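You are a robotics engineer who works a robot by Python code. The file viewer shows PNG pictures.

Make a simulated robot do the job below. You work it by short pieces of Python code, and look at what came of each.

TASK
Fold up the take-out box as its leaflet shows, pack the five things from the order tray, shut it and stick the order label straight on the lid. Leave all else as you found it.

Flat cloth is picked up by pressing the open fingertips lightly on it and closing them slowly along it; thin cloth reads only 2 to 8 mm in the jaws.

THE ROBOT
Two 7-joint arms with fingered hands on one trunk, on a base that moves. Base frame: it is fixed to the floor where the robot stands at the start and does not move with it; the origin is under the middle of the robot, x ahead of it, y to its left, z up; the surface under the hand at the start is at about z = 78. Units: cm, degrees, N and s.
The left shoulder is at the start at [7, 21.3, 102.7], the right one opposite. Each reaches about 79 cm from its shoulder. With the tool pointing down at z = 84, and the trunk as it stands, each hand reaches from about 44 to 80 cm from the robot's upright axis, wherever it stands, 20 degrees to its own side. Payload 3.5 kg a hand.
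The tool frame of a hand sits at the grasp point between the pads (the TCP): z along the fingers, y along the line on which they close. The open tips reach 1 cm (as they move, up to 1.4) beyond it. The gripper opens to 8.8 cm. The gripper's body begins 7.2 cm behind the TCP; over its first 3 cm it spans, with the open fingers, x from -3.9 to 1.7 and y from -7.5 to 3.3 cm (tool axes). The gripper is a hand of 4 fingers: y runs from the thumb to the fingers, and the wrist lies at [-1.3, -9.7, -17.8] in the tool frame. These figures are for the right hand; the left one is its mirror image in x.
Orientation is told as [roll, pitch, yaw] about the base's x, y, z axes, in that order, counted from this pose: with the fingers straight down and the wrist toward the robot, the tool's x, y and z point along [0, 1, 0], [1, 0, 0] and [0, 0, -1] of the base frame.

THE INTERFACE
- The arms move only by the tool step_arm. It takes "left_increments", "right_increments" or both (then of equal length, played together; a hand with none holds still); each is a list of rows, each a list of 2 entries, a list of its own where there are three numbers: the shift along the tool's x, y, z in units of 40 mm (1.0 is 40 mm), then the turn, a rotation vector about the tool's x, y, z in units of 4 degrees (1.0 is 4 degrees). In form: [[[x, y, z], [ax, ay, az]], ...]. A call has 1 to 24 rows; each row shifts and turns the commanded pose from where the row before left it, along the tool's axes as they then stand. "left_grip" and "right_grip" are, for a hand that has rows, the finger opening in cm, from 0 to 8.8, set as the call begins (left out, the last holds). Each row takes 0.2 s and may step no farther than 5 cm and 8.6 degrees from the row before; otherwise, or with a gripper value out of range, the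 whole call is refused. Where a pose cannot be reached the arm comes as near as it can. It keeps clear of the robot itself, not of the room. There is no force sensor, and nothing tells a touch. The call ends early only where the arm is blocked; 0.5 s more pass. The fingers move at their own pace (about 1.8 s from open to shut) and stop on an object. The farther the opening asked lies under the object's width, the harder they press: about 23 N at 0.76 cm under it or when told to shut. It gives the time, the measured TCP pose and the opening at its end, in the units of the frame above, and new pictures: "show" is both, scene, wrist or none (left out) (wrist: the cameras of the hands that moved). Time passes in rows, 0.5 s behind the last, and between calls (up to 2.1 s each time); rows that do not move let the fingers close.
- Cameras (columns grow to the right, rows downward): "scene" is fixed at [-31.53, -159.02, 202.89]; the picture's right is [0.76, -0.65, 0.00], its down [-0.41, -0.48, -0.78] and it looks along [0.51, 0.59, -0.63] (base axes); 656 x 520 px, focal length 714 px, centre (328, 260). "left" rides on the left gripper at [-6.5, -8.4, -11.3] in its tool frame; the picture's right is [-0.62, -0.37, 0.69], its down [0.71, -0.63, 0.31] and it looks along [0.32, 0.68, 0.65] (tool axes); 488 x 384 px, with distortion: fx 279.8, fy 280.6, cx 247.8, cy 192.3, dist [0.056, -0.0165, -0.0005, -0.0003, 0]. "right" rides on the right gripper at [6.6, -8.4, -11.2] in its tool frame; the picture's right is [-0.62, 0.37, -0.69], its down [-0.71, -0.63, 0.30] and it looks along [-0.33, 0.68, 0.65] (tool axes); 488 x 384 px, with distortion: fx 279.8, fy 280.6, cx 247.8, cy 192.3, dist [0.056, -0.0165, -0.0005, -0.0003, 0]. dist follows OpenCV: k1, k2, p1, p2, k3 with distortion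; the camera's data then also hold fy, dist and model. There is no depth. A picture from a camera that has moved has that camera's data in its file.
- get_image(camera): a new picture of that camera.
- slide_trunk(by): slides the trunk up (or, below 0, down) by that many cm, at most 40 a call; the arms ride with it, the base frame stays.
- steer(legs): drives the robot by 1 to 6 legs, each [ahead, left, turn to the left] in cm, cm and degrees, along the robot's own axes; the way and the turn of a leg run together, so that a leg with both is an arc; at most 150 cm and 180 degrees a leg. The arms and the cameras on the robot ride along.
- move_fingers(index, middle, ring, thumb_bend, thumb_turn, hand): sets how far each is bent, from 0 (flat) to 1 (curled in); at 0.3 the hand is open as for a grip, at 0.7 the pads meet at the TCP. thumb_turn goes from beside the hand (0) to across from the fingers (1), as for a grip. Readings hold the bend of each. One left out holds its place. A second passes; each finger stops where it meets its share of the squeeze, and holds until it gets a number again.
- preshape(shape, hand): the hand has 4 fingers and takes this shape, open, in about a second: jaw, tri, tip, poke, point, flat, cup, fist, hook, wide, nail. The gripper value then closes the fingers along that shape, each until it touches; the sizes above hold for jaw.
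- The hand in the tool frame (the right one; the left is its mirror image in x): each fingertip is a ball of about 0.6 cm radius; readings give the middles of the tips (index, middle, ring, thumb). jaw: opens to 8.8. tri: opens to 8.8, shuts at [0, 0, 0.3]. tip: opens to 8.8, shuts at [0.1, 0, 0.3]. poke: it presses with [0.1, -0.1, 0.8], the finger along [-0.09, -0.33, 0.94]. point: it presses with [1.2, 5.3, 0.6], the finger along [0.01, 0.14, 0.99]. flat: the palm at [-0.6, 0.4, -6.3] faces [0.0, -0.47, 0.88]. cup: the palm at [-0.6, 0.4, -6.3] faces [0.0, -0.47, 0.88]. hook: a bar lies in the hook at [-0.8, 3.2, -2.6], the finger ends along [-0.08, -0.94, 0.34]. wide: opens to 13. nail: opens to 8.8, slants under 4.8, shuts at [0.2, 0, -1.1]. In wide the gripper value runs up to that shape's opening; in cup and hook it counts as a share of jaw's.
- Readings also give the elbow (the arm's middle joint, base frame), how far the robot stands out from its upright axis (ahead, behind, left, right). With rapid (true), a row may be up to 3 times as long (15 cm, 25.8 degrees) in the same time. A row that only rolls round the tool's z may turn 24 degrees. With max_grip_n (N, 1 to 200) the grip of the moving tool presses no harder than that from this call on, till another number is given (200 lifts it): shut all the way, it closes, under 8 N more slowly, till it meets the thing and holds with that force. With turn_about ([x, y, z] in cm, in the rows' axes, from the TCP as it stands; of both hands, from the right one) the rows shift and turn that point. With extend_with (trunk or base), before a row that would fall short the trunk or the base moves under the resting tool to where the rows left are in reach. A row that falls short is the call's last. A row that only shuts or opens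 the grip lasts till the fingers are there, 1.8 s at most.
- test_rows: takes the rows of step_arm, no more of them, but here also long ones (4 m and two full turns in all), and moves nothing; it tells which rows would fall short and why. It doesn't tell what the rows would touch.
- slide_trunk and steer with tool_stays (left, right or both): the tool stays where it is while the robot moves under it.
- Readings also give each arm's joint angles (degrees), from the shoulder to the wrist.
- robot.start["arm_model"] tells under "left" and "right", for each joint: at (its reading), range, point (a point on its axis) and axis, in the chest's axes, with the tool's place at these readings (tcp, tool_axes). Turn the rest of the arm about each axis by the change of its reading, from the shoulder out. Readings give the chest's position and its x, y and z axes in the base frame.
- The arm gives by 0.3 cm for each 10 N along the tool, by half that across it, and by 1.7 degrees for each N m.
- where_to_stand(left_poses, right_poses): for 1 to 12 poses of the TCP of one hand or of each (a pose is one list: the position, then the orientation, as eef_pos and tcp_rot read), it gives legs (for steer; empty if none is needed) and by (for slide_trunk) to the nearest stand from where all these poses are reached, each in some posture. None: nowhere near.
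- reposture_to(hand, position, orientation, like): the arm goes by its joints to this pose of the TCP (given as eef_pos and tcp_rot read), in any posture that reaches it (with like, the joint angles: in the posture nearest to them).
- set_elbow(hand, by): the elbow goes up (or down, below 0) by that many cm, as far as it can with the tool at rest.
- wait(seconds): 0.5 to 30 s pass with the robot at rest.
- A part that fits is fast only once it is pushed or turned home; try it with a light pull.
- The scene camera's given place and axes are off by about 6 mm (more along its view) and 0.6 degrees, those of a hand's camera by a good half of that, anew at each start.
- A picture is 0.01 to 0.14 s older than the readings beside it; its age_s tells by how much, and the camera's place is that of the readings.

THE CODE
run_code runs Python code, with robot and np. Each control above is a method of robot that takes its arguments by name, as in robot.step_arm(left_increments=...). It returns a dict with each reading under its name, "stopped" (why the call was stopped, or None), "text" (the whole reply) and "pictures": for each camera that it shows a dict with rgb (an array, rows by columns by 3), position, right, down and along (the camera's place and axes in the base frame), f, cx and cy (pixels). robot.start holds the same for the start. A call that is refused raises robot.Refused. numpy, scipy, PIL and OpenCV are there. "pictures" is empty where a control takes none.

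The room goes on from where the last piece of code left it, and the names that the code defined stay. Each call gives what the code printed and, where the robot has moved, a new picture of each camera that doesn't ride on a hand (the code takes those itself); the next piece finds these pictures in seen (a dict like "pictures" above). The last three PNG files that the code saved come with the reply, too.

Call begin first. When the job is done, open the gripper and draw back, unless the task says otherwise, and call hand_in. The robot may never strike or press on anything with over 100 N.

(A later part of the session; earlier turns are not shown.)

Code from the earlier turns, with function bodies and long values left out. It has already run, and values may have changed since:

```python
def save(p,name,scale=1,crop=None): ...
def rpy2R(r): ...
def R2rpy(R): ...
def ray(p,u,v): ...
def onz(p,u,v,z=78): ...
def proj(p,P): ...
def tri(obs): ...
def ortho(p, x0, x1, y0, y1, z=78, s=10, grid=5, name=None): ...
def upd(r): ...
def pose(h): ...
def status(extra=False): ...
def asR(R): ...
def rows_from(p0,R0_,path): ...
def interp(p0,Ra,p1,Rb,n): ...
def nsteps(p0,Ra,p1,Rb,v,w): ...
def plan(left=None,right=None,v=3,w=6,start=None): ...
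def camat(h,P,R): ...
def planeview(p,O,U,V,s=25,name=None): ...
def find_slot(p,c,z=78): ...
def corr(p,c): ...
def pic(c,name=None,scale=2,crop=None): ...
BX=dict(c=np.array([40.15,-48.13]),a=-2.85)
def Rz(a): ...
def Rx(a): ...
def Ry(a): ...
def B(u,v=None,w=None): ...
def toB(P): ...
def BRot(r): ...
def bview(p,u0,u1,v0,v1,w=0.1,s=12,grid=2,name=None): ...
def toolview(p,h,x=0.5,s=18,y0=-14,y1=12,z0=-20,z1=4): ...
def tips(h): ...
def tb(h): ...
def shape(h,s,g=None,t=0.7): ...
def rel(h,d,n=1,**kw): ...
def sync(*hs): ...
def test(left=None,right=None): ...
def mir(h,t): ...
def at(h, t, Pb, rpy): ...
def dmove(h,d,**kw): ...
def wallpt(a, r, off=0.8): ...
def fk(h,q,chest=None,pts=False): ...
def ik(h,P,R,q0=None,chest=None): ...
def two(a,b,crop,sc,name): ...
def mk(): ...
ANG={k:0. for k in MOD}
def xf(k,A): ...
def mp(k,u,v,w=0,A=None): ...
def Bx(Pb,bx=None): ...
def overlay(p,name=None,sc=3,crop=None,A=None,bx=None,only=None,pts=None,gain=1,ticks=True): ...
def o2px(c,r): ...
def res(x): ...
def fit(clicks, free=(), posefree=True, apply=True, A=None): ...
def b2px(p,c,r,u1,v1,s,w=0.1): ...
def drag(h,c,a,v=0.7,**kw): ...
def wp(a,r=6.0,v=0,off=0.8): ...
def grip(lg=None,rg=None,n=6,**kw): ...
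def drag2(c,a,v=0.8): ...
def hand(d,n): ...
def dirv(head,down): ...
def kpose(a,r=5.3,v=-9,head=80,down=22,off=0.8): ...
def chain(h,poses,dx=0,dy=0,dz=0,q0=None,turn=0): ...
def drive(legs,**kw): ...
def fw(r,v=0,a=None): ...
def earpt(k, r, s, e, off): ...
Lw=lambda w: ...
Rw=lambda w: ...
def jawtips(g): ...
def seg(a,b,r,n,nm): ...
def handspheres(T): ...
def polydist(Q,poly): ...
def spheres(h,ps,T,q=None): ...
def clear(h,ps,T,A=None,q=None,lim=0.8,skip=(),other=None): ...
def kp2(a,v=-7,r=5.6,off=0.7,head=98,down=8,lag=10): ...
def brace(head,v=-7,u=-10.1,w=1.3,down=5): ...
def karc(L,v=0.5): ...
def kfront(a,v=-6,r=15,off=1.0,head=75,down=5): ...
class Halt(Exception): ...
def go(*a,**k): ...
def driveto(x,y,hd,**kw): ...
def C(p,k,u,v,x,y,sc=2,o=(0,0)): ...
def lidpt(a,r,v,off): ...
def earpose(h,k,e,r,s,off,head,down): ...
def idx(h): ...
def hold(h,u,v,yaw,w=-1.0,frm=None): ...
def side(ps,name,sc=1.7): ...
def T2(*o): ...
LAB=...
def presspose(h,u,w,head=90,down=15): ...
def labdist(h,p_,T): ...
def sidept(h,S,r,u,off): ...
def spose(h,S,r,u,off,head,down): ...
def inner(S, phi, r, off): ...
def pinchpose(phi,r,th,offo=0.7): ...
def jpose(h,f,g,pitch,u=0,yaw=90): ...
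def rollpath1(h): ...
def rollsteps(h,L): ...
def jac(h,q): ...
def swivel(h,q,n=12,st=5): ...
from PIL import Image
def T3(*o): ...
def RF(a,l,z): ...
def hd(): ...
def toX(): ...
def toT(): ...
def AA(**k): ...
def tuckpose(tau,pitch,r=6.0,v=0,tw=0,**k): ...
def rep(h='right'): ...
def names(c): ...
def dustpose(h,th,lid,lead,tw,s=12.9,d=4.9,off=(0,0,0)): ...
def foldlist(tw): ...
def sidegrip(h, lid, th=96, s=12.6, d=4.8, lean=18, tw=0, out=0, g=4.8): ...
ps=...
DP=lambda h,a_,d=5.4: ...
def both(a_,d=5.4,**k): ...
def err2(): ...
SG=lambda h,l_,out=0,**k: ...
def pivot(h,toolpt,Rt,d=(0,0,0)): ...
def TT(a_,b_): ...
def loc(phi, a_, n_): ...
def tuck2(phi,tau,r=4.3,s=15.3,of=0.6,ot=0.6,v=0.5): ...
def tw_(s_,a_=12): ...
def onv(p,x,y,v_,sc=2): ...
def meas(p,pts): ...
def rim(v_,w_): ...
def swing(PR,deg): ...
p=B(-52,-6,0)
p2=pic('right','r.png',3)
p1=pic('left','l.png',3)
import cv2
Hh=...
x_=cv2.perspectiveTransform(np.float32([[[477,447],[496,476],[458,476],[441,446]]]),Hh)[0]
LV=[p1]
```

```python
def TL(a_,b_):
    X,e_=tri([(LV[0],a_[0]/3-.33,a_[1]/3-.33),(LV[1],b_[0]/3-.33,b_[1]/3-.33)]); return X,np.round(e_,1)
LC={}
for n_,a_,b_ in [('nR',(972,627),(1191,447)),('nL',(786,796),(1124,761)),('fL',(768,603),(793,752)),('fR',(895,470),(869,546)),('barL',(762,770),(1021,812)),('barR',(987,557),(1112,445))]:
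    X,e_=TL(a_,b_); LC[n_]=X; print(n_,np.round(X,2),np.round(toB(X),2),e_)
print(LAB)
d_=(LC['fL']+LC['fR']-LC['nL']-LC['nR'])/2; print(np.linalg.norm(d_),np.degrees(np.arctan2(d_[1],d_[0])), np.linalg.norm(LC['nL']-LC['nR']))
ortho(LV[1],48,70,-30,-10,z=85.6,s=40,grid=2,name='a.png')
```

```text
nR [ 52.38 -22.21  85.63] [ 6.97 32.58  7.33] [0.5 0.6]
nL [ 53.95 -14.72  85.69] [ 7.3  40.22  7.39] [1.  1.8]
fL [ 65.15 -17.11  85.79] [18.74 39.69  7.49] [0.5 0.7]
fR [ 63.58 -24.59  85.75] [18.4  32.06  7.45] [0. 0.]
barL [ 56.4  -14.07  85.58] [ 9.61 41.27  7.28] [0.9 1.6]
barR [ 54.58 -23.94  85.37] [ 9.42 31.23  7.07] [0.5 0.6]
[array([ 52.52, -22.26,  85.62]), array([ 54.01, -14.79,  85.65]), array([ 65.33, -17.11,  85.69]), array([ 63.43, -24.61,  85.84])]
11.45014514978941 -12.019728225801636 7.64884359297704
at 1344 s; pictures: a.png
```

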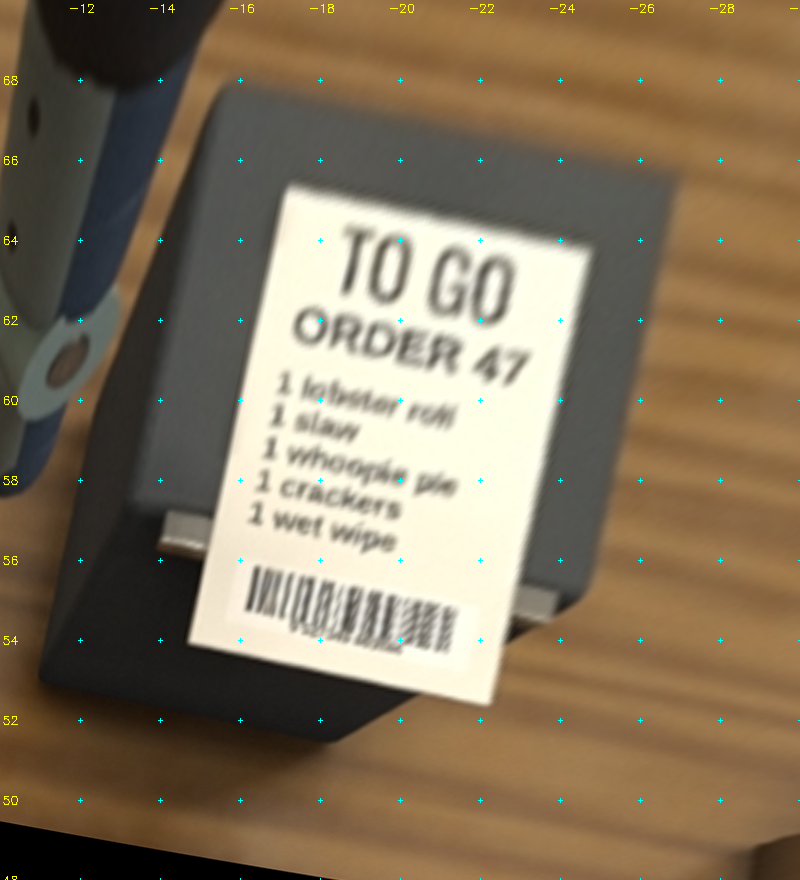

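```python
go(left=(B(-4,32,17),BRot([0,-25,-10])),v=2)
shape('left','tri',3.2)
p=B(-54,17,0)
go(left=(RF(46,20,96),[0,-25,hd()-5]),v=2)
driveto(p[0],p[1],-11); sync()
Nn=(LC['nL']+LC['nR'])/2; ld=np.array([np.cos(np.radians(-12)),np.sin(np.radians(-12)),0])
def lp(back,up=0,pitch=-62):
    R_=rpy2R([0,pitch,-12]); return (Nn+ld*(1.3-back)+[0,0,up]-R_@np.array([0,0,0.3]),R_)
ps=[lp(8,4,-50),lp(5,0),lp(0),lp(0,2),lp(3,6)]
print(test(left=ps)); 
for c_ in chain('left',ps): print(c_)
print(tips('left')-pose('left')[0], (tips('left')-pose('left')[0])@pose('left')[1])
```

```text
left B [-4.24 31.9  17.24] [  0.3 -25.3 -10.1] err [-0.24 -0.1   0.24] 0.4 op 8.11 J [139, 100, 64, 125, 52, 10, -78]
STOPPED None ['left hand out of reach, approached as far as the arm can: row 8 (row 8: joint 4 at its end (1 is at the shoulder); short by 0.9 cm and 0.0 degrees)']
left B [-5.33 16.98 17.52] [ -0.1 -24.9  -5.8] err [ 0.37  2.67 -0.18] 1.0 op 3.16 J [134, 69, 67, 144, 64, 34, -26]
Traceback (most recent call last):
  File "code201", line 4, in <module>
    go(left=(RF(46,20,96),[0,-25,hd()-5]),v=2)
    ~~^^^^^^^^^^^^^^^^^^^^^^^^^^^^^^^^^^^^^^^^
  File "code64", line 6, in go
    if not ST['ok']: raise Halt('move stopped')
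                     ^^^^^^^^^^^^^^^^^^^^^^^^^^
Halt: move stopped
at 1353 s; pictures: scene
```

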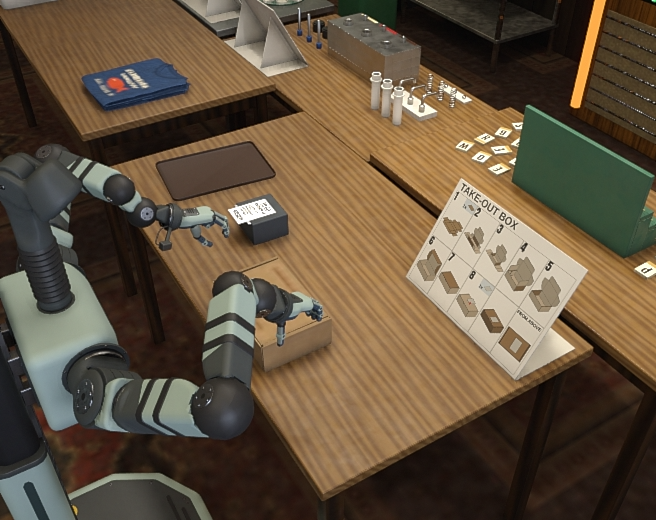

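```python
sync()
p=B(-60,15,0); driveto(p[0],p[1],-11); sync()
Nn=(LC['nL']+LC['nR'])/2; ld=np.array([np.cos(np.radians(-12)),np.sin(np.radians(-12)),0])
def lp(back,up=0,pitch=-62):
    R_=rpy2R([0,pitch,-12]); return (Nn+ld*(1.3-back)+[0,0,up]-R_@np.array([0,0,0.3]),R_)
ps=[lp(6,5,-45),lp(4,0),lp(0),lp(0,2),lp(2,6)]
print(test(left=ps)); 
for c_ in chain('left',ps): print(c_)
print((tips('left')-pose('left')[0])@pose('left')[1])
```

```text
[-16.44, -28.53, -11.2] None
every row is in reach
True
([112, 55, 42, 115, -19, 53, -80], np.float64(0.0), 29)
([79, 46, 52, 96, -70, 42, -116], np.float64(0.0), 14)
([78, 43, 57, 86, -60, 40, -107], np.float64(0.0), 24)
([80, 45, 58, 90, -57, 41, -107], np.float64(0.0), 27)
([85, 50, 59, 100, -56, 44, -112], np.float64(0.0), 28)
[[-0.71  2.19  0.29]
 [ 0.75  2.23  0.34]
 [ 2.21 -0.57 -4.62]
 [-0.04 -2.27  0.34]]
at 1355 s; pictures: scene
```

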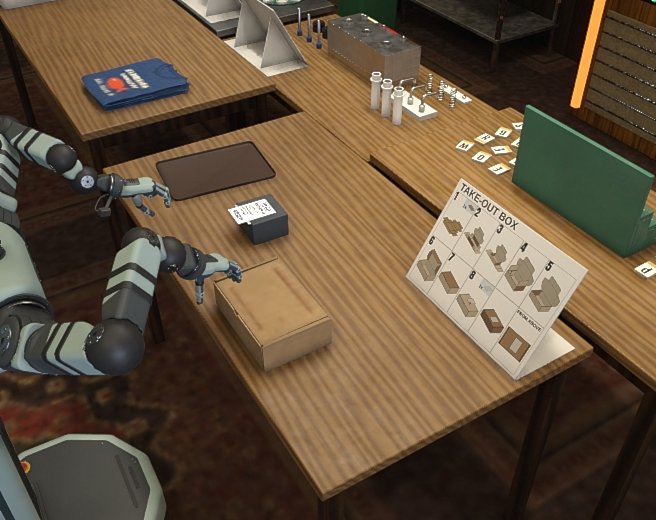

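```python
o=fk('left',np.array([78,43,57,86,-60,40,-107.]),pts=True); print([np.round(toB(x_),1) for x_ in o[2]])
go(right=(B(0,12,18),BRot([0,-15,55])),v=2)
go(left=ps[0],v=1.5)
go(left=ps[1],v=0.8,touch=True)
p1=pic('left'); p2=pic('right'); side([p1,p2],'a.png'); status()
```

```text
[array([-52.5,  29.6,  26.6]), array([-52.3,  36.4,  26.6]), array([-45.8,  42.2,  25.3]), array([-29.4,  54.1,  20.2]), array([-16.8,  43.3,   5.3]), array([-11.7,  38.6,   7.6]), array([-6.3, 38.3,  8.5])]
right B [-0.19 12.21 18.02] [  0.1 -15.2  55.1] err [-0.19  0.21  0.02] 0.2 op 8.0 J [115, 29, 70, 84, 30, -16, -74]
left B [ 2.34 36.6  12.56] [  0.  -45.   -2.3] err [ 0.12 -0.03 -0.01] 0.3 op 3.18 J [104, 59, 54, 116, -17, 53, -86]
left B [ 4.17 36.7   7.45] [ -0.4 -61.8  -2.6] err [-0.    0.16 -0.05] 0.4 op 3.18 J [84, 45, 44, 97, -73, 45, -114]
l [50.29, -17.69, 85.75] [-0.4, -61.8, -12.0] op 3.18 J [83.8, 44.7, 43.8, 97.2, -73.2, 44.6, -113.5] el [19.94, 5.86, 99.94]
r [42.04, -41.17, 96.28] [0.1, -15.2, 45.7] op 8.0 J [115.3, 28.8, 70.2, 84.4, 29.8, -16.6, -74.1] el [8.54, -66.99, 115.32]
t 1362.6 base [-16.44, -28.54, -11.2] chest [-15.99, -28.46, 104.64] stopped None
at 1363 s; pictures: scene, a.png
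```

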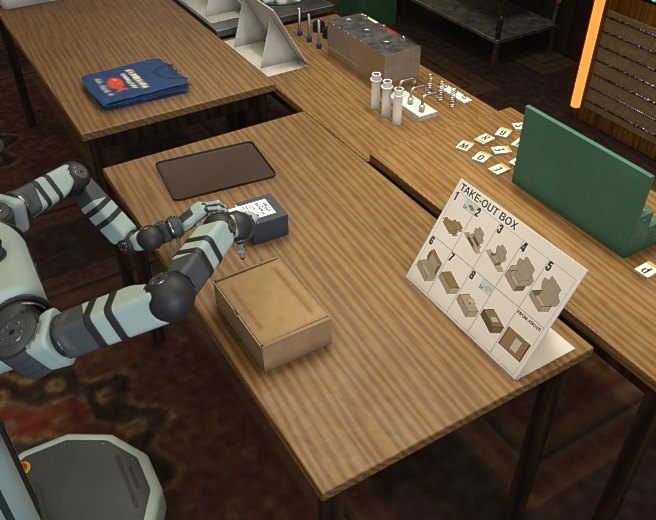

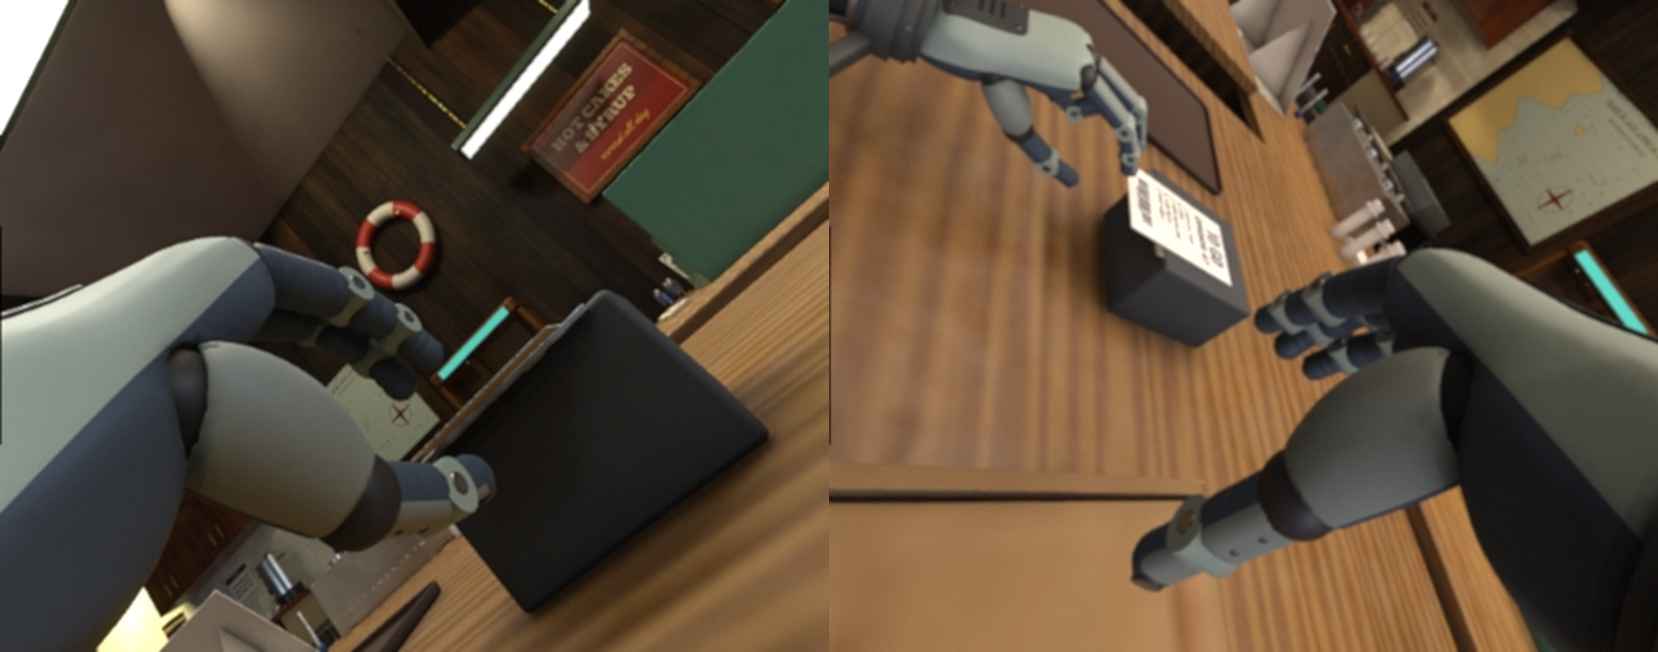

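```python
go(left=lp(0),v=0.4,touch=True)
p1=pic('left'); p2=pic('right'); print(tips('left'))
grip(lg=0,n=7,max_grip_n=12)
print(tips('left'))
p3=pic('left'); p4=pic('right')
def crops(L,name,sc=4,gain=1.0):
    im=np.hstack([p_['rgb'][c_[1]:c_[3],c_[0]:c_[2]] for p_,c_ in L])
    Image.fromarray(np.clip(im*gain,0,255).astype(np.uint8)).resize((im.shape[1]*sc,im.shape[0]*sc),Image.LANCZOS).save(name)
crops([(p1,(180,150,380,350)),(p3,(180,150,380,350))],'a.png',4,1.5); crops([(p2,(100,30,300,230)),(p4,(100,30,300,230))],'b.png')
```

```text
left B [ 8.14 36.39  7.52] [ -0.4 -61.7  -2.5] err [-0.02  0.04  0.02] 0.4 op 3.18 J [82, 42, 49, 87, -62, 43, -104]
[[ 55.27 -19.6   87.61]
 [ 55.65 -18.19  87.62]
 [ 50.39 -15.55  87.5 ]
 [ 53.39 -18.52  83.66]]
open 0.15 8.0 None
[[ 54.47 -19.4   85.97]
 [ 54.8  -17.94  86.09]
 [ 49.71 -15.59  88.02]
 [ 54.03 -18.63  85.09]]
at 1368 s; pictures: scene, a.png, b.png
```

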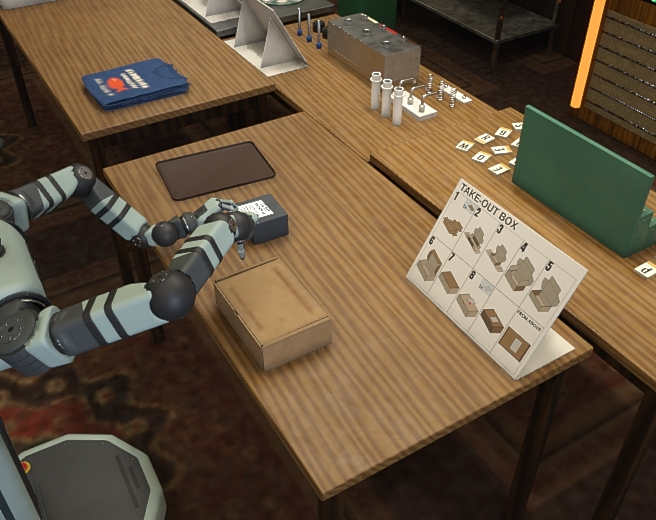

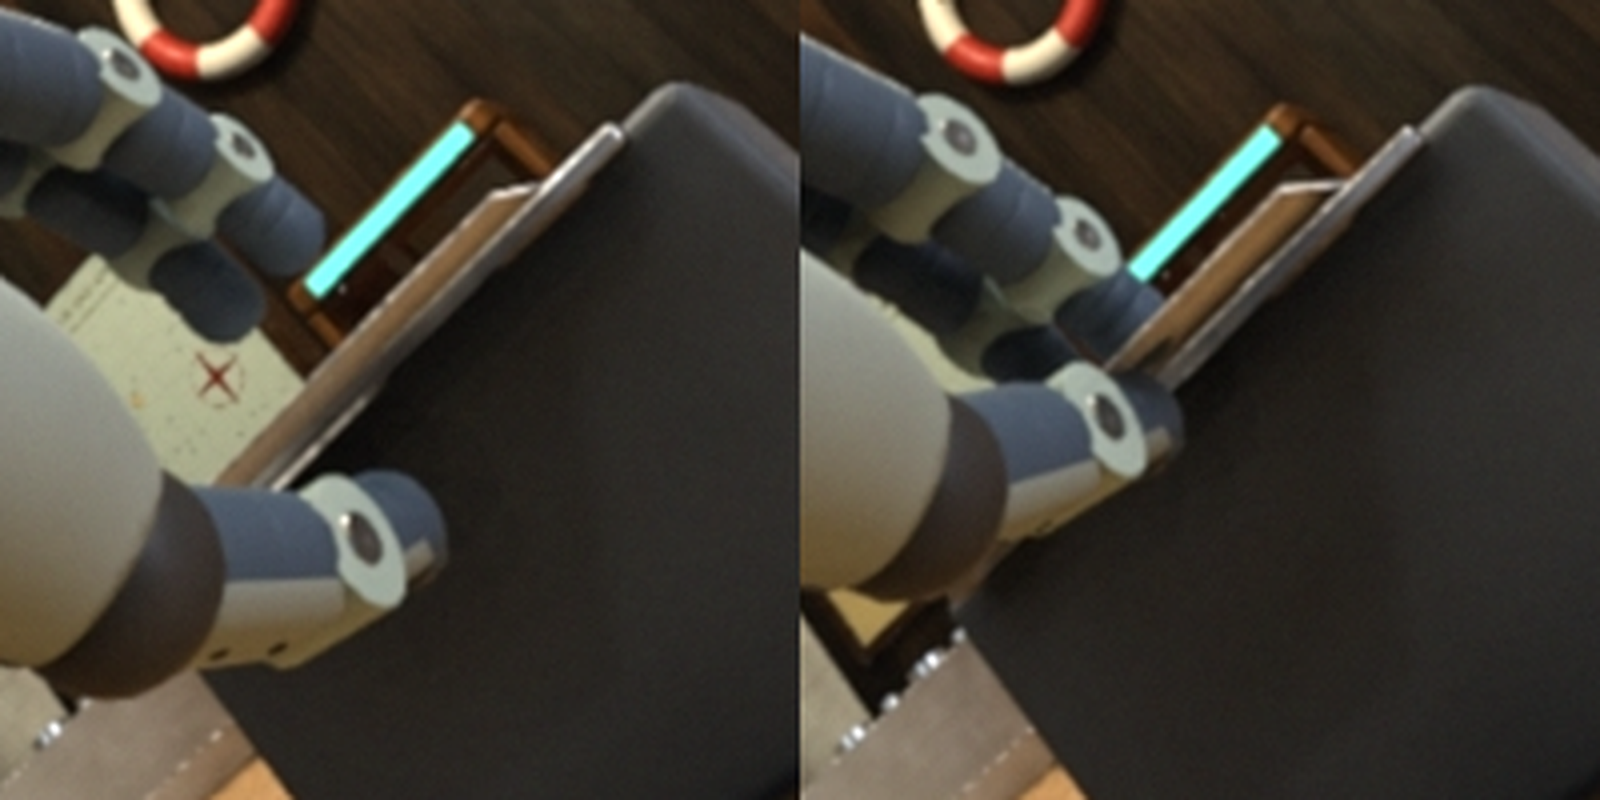

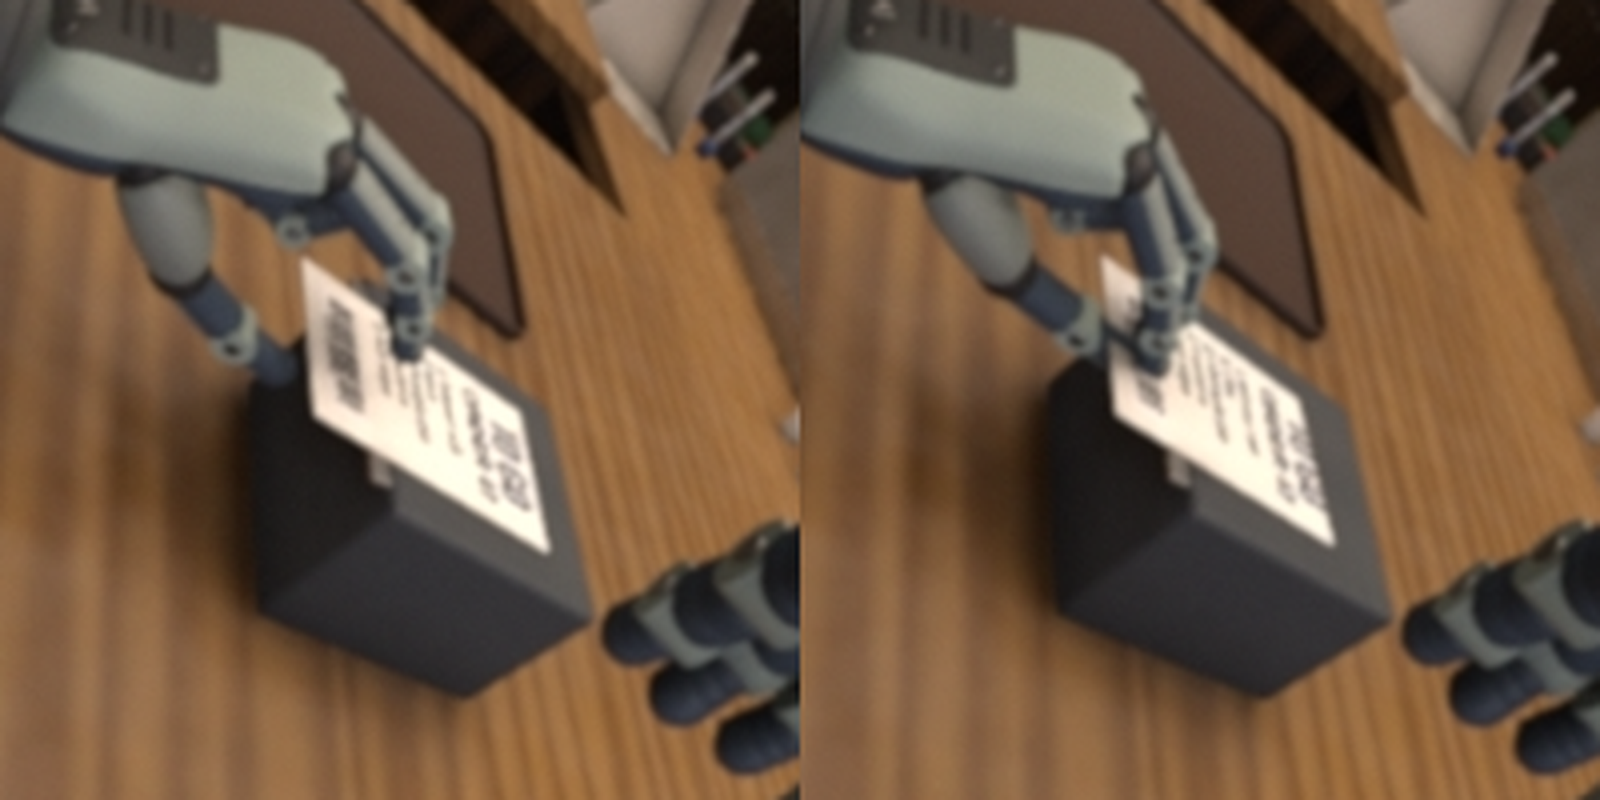

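```python
go(left=lp(0.1,1.2),v=0.2,touch=True); p1=pic('right')
go(left=lp(0.6,3.5),v=0.3,touch=True); p2=pic('right'); q2=pic('left')
crops([(p1,(100,30,300,230)),(p2,(100,30,300,230))],'b.png'); save(q2,'l.png',2)
```

```text
left B [ 7.99 36.38  8.63] [ -0.4 -62.   -2.4] err [-0.07  0.02 -0.07] 0.2 op 0.12 J [83, 43, 49, 89, -62, 43, -104]
left B [ 7.61 36.48 11.  ] [ -0.5 -62.   -2.3] err [ 0.04  0.09 -0.  ] 0.3 op 0.17 J [87, 45, 49, 94, -61, 44, -106]
at 1372 s; pictures: scene, b.png, l.png
```

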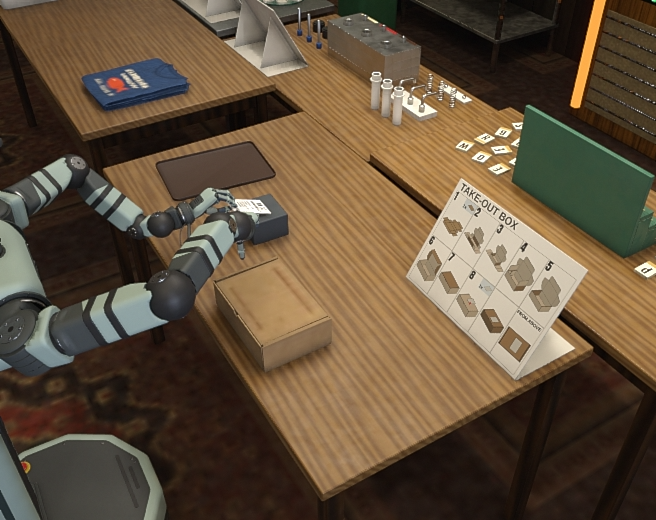

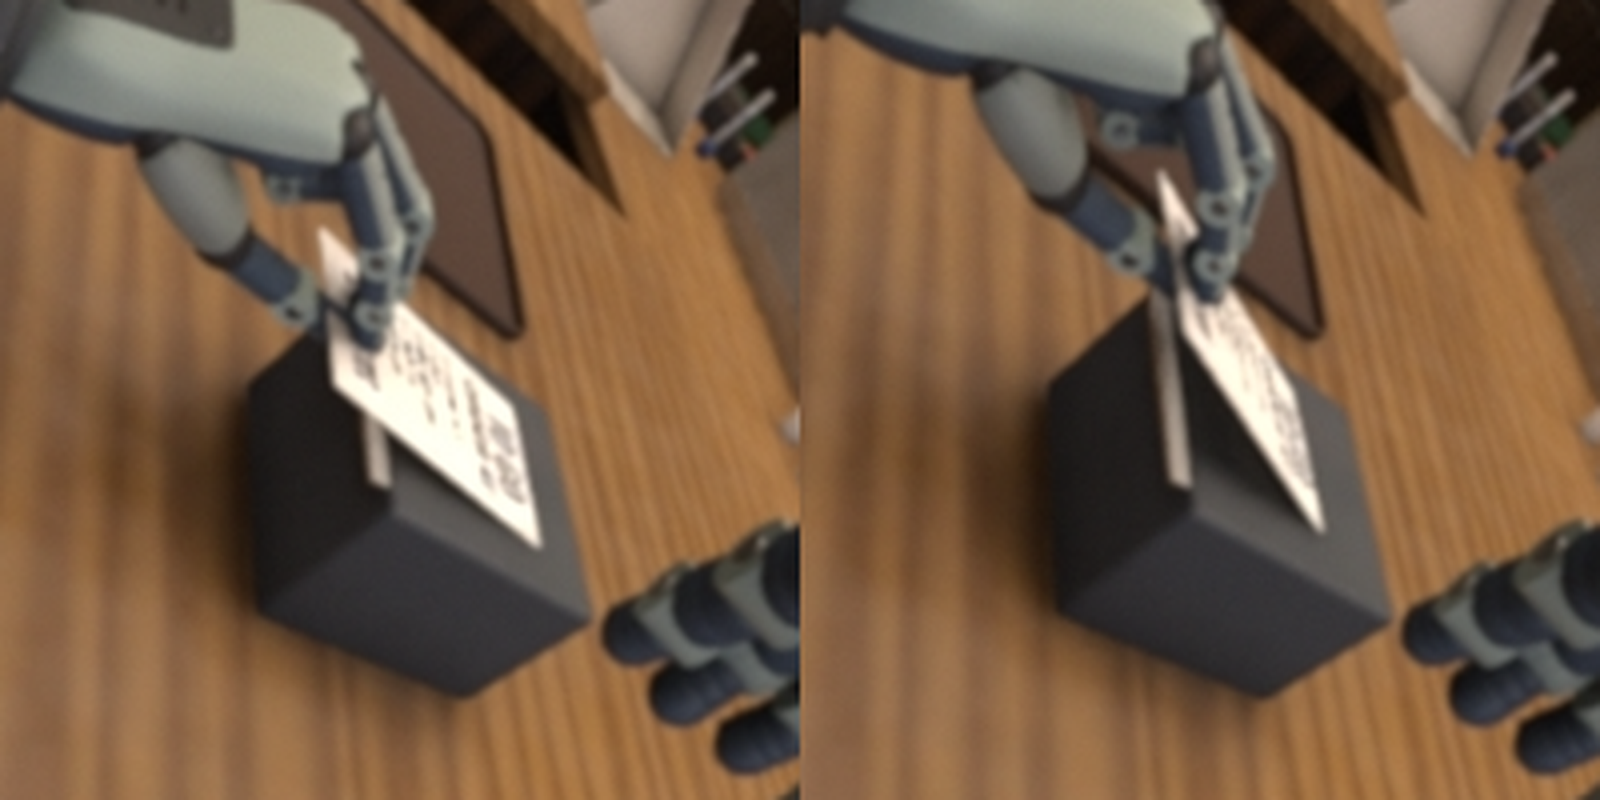

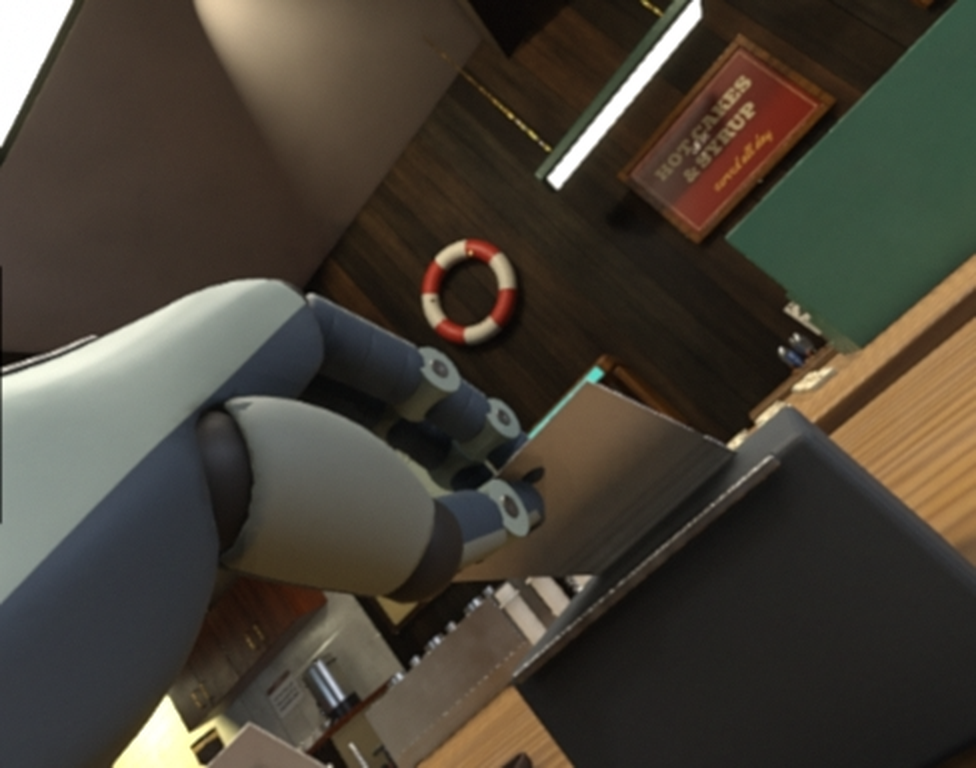

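```python
go(left=lp(1.3,6.0),v=0.3,touch=True); p1=pic('right')
go(left=lp(2.5,10),v=0.5,touch=True); p2=pic('right'); q2=pic('left')
side([p1,p2],'b.png'); save(q2,'l.png',3)
```

```text
left B [ 6.86 36.49 13.37] [ -0.6 -61.8  -2.3] err [-0.01  0.08 -0.13] 0.4 op 0.18 J [91, 48, 49, 99, -59, 46, -107]
left B [ 5.54 36.61 17.41] [ -0.6 -61.8  -2.3] err [-0.13  0.14 -0.09] 0.4 op 0.12 J [97, 52, 49, 106, -54, 48, -108]
at 1376 s; pictures: scene, b.png, l.png
```

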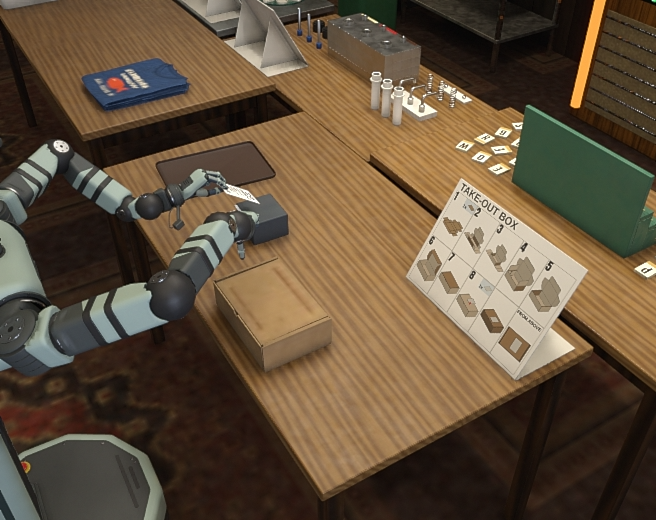

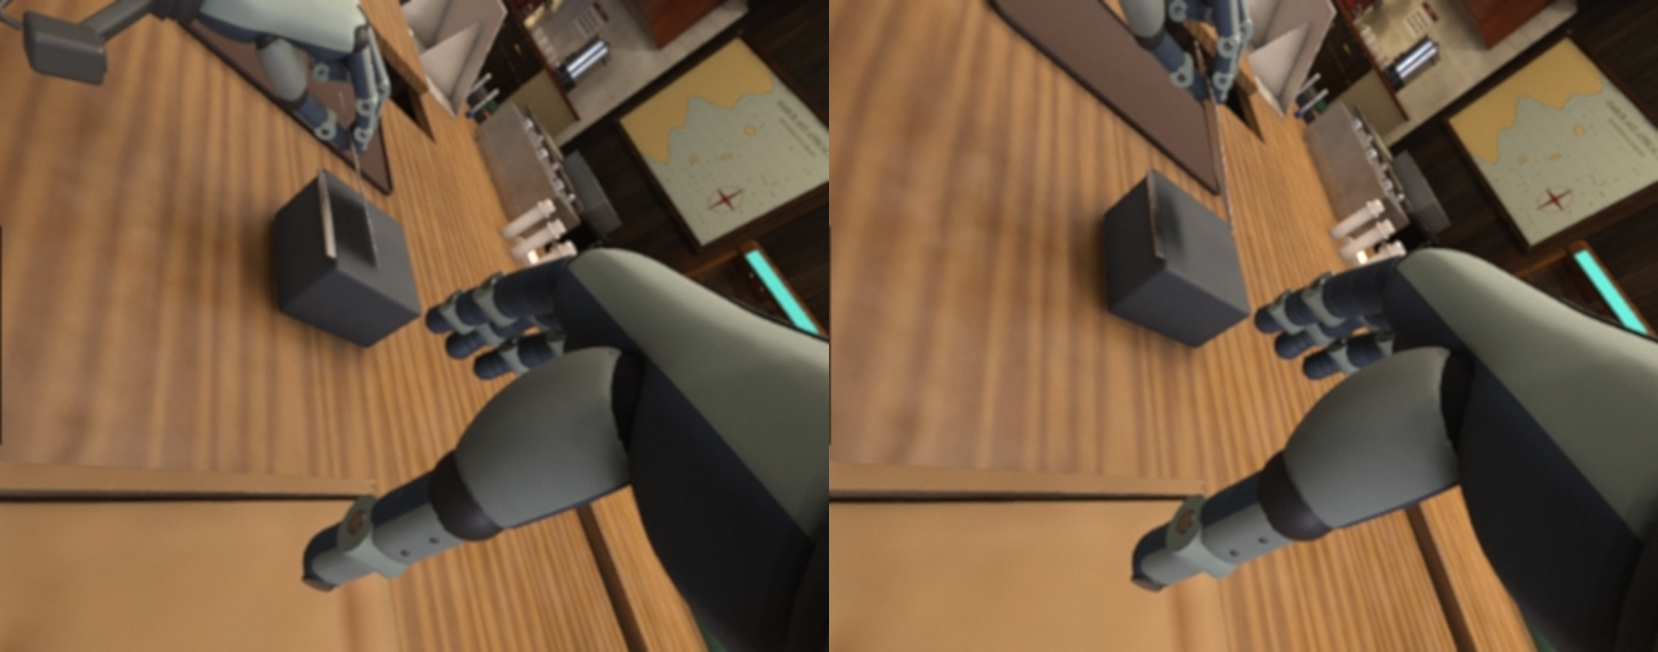

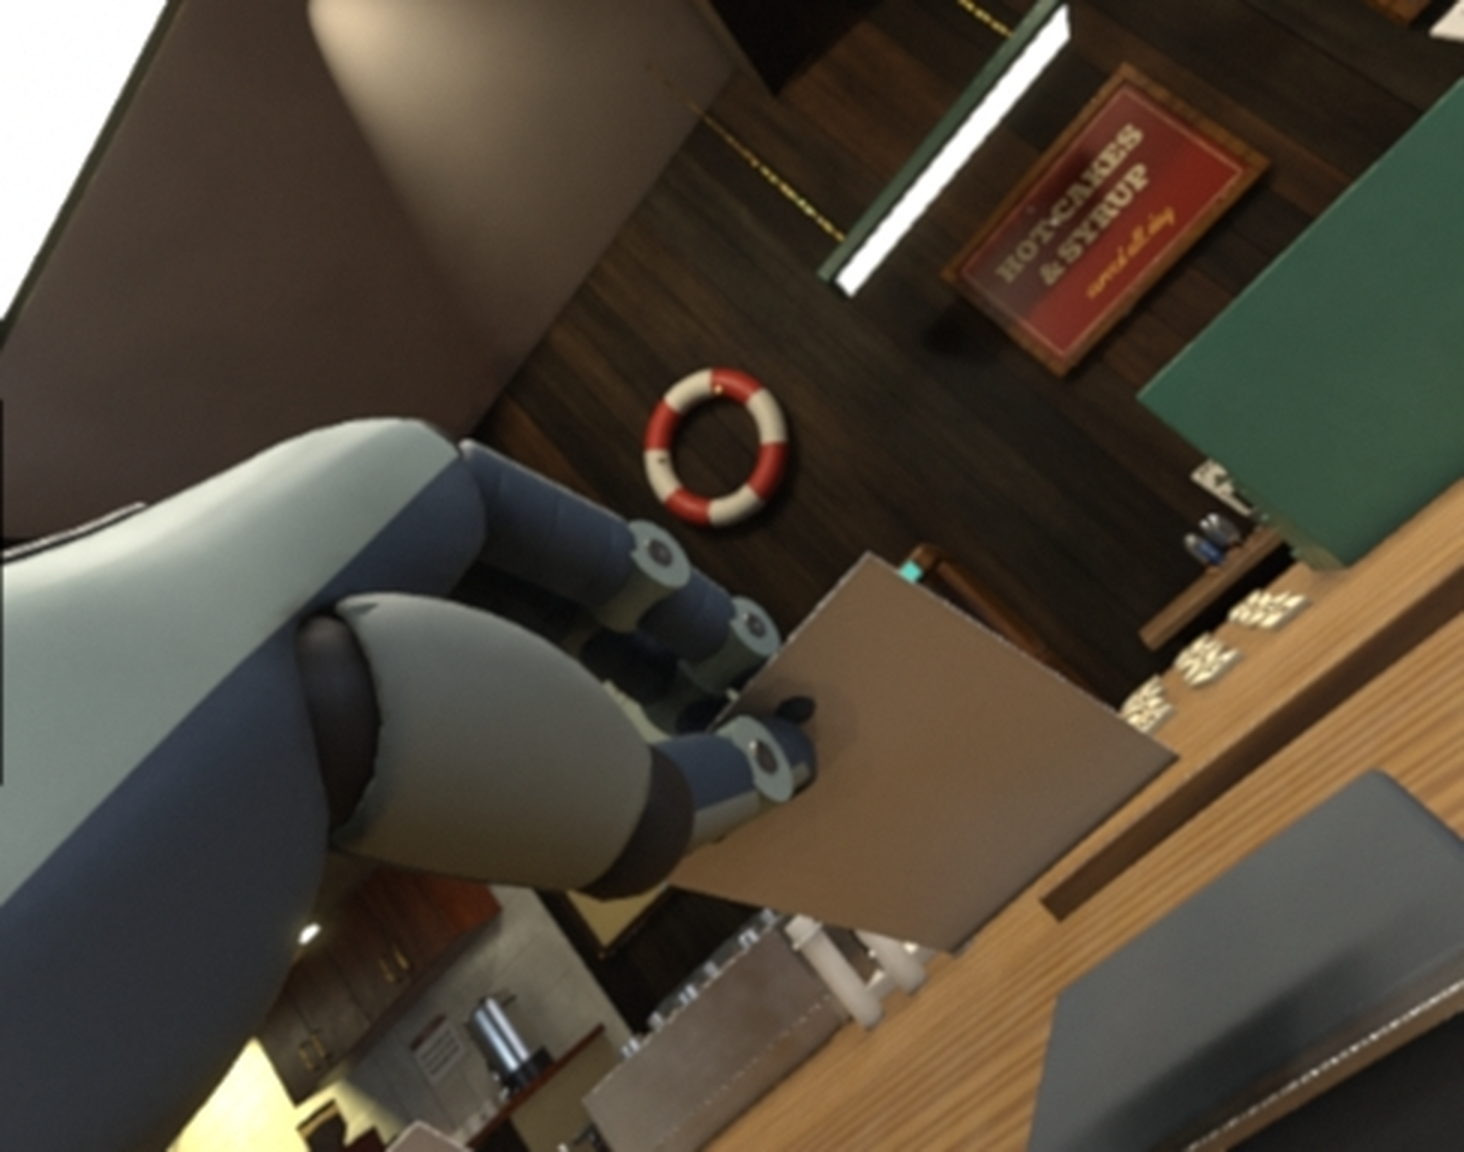

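```python
from scipy.optimize import least_squares
LW,LH=7.62,11.43
LQ=np.array([[-LH/2,-LW/2,0],[LH/2,-LW/2,0],[LH/2,LW/2,0],[-LH/2,LW/2,0]])  # nR fR fL nL
def labfit(obs,x0):
    # obs: (pic,corner index,x,y in picture pixels); x0: box-frame centre + roll,tilt,yaw
    def pts(x): return [B(*(x[:3]+Rz(x[5])@Ry(x[4])@Rx(x[3])@q_)) for q_ in LQ]
    def res_(x):
        Q=pts(x); return np.concatenate([np.array(proj(p_,Q[i_])).ravel()[:2]-[a_,b_] for p_,i_,a_,b_ in obs])
    s_=least_squares(res_,np.array(x0,float)); print('label',np.round(s_.x,2),'res',np.round(s_.fun,1)); return s_.x,np.array(pts(s_.x))
def px(p_,i_,x_,y_,sc=3): return (p_,i_,(x_+.5)/sc-.5,(y_+.5)/sc-.5)
x_,Q=labfit([px(q2,0,869,552),px(q2,1,1176,760),px(q2,2,951,952),px(q2,3,664,884)],[9,36.5,15,0,35,-2])
P_,R_=pose('left'); LT=(Q-P_)@R_; print(np.round(LT,2))
go(right=(RF(48,-30,100),[0,-10,hd()+35]),v=2)
p=B(-66,-20,0); driveto(p[0],p[1],BX['a']); sync(); status()
```

```text
label [10.96 36.75 14.42 -8.78 35.4  -1.24] res [ 4.5  4.5 -4.7 -3.8  7.2  2.5 -6.4 -3.9]
[[-3.48  1.24  0.68]
 [-3.18 -0.19 12.02]
 [ 4.33 -1.41 11.66]
 [ 4.03  0.02  0.33]]
right B [-12.87 -16.23  21.72] [ -0.2 -10.1  33.4] err [0.03 0.15 0.02] 0.3 op 8.0 J [144, 75, 64, 110, 61, -18, -80]
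[-28.24, -61.95, -8.6] None
l [39.54, -48.93, 95.79] [-0.2, -61.9, -9.7] op 0.12 J [98.4, 52.5, 49.9, 107.0, -52.3, 48.1, -107.0] el [4.98, -23.4, 105.43]
r [14.85, -99.12, 100.06] [-0.2, -10.2, 26.3] op 8.0 J [143.4, 75.3, 63.4, 109.8, 60.6, -18.1, -80.0] el [-22.06, -112.72, 111.85]
t 1383.5 base [-28.24, -61.95, -8.6] chest [-27.67, -62.13, 104.6] stopped None
at 1383 s; pictures: scene
```

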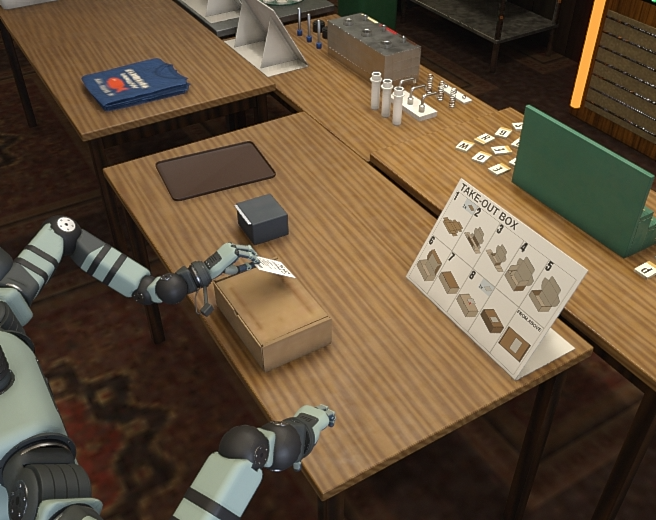

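```python
go(left=(B(-4,-2,17.5),BRot([0,-62,0])),v=1.2)
go(right=(B(-1,-17,20),BRot([0,-8,50])),v=2)
p1=pic('left','l.png',3); p2=pic('right','r.png',3)
```

```text
left B [-4.05 -1.99 17.22] [  0. -62.  -0.] err [-0.05  0.01 -0.28] 0.0 op 0.09 J [95, 43, 49, 112, -72, 58, -126]
right B [ -0.8  -17.07  19.9 ] [ 0.  -8.1 50. ] err [ 0.2  -0.07 -0.1 ] 0.1 op 8.0 J [118, 9, 64, 58, 35, -27, -68]
at 1391 s; pictures: scene, l.png, r.png
```

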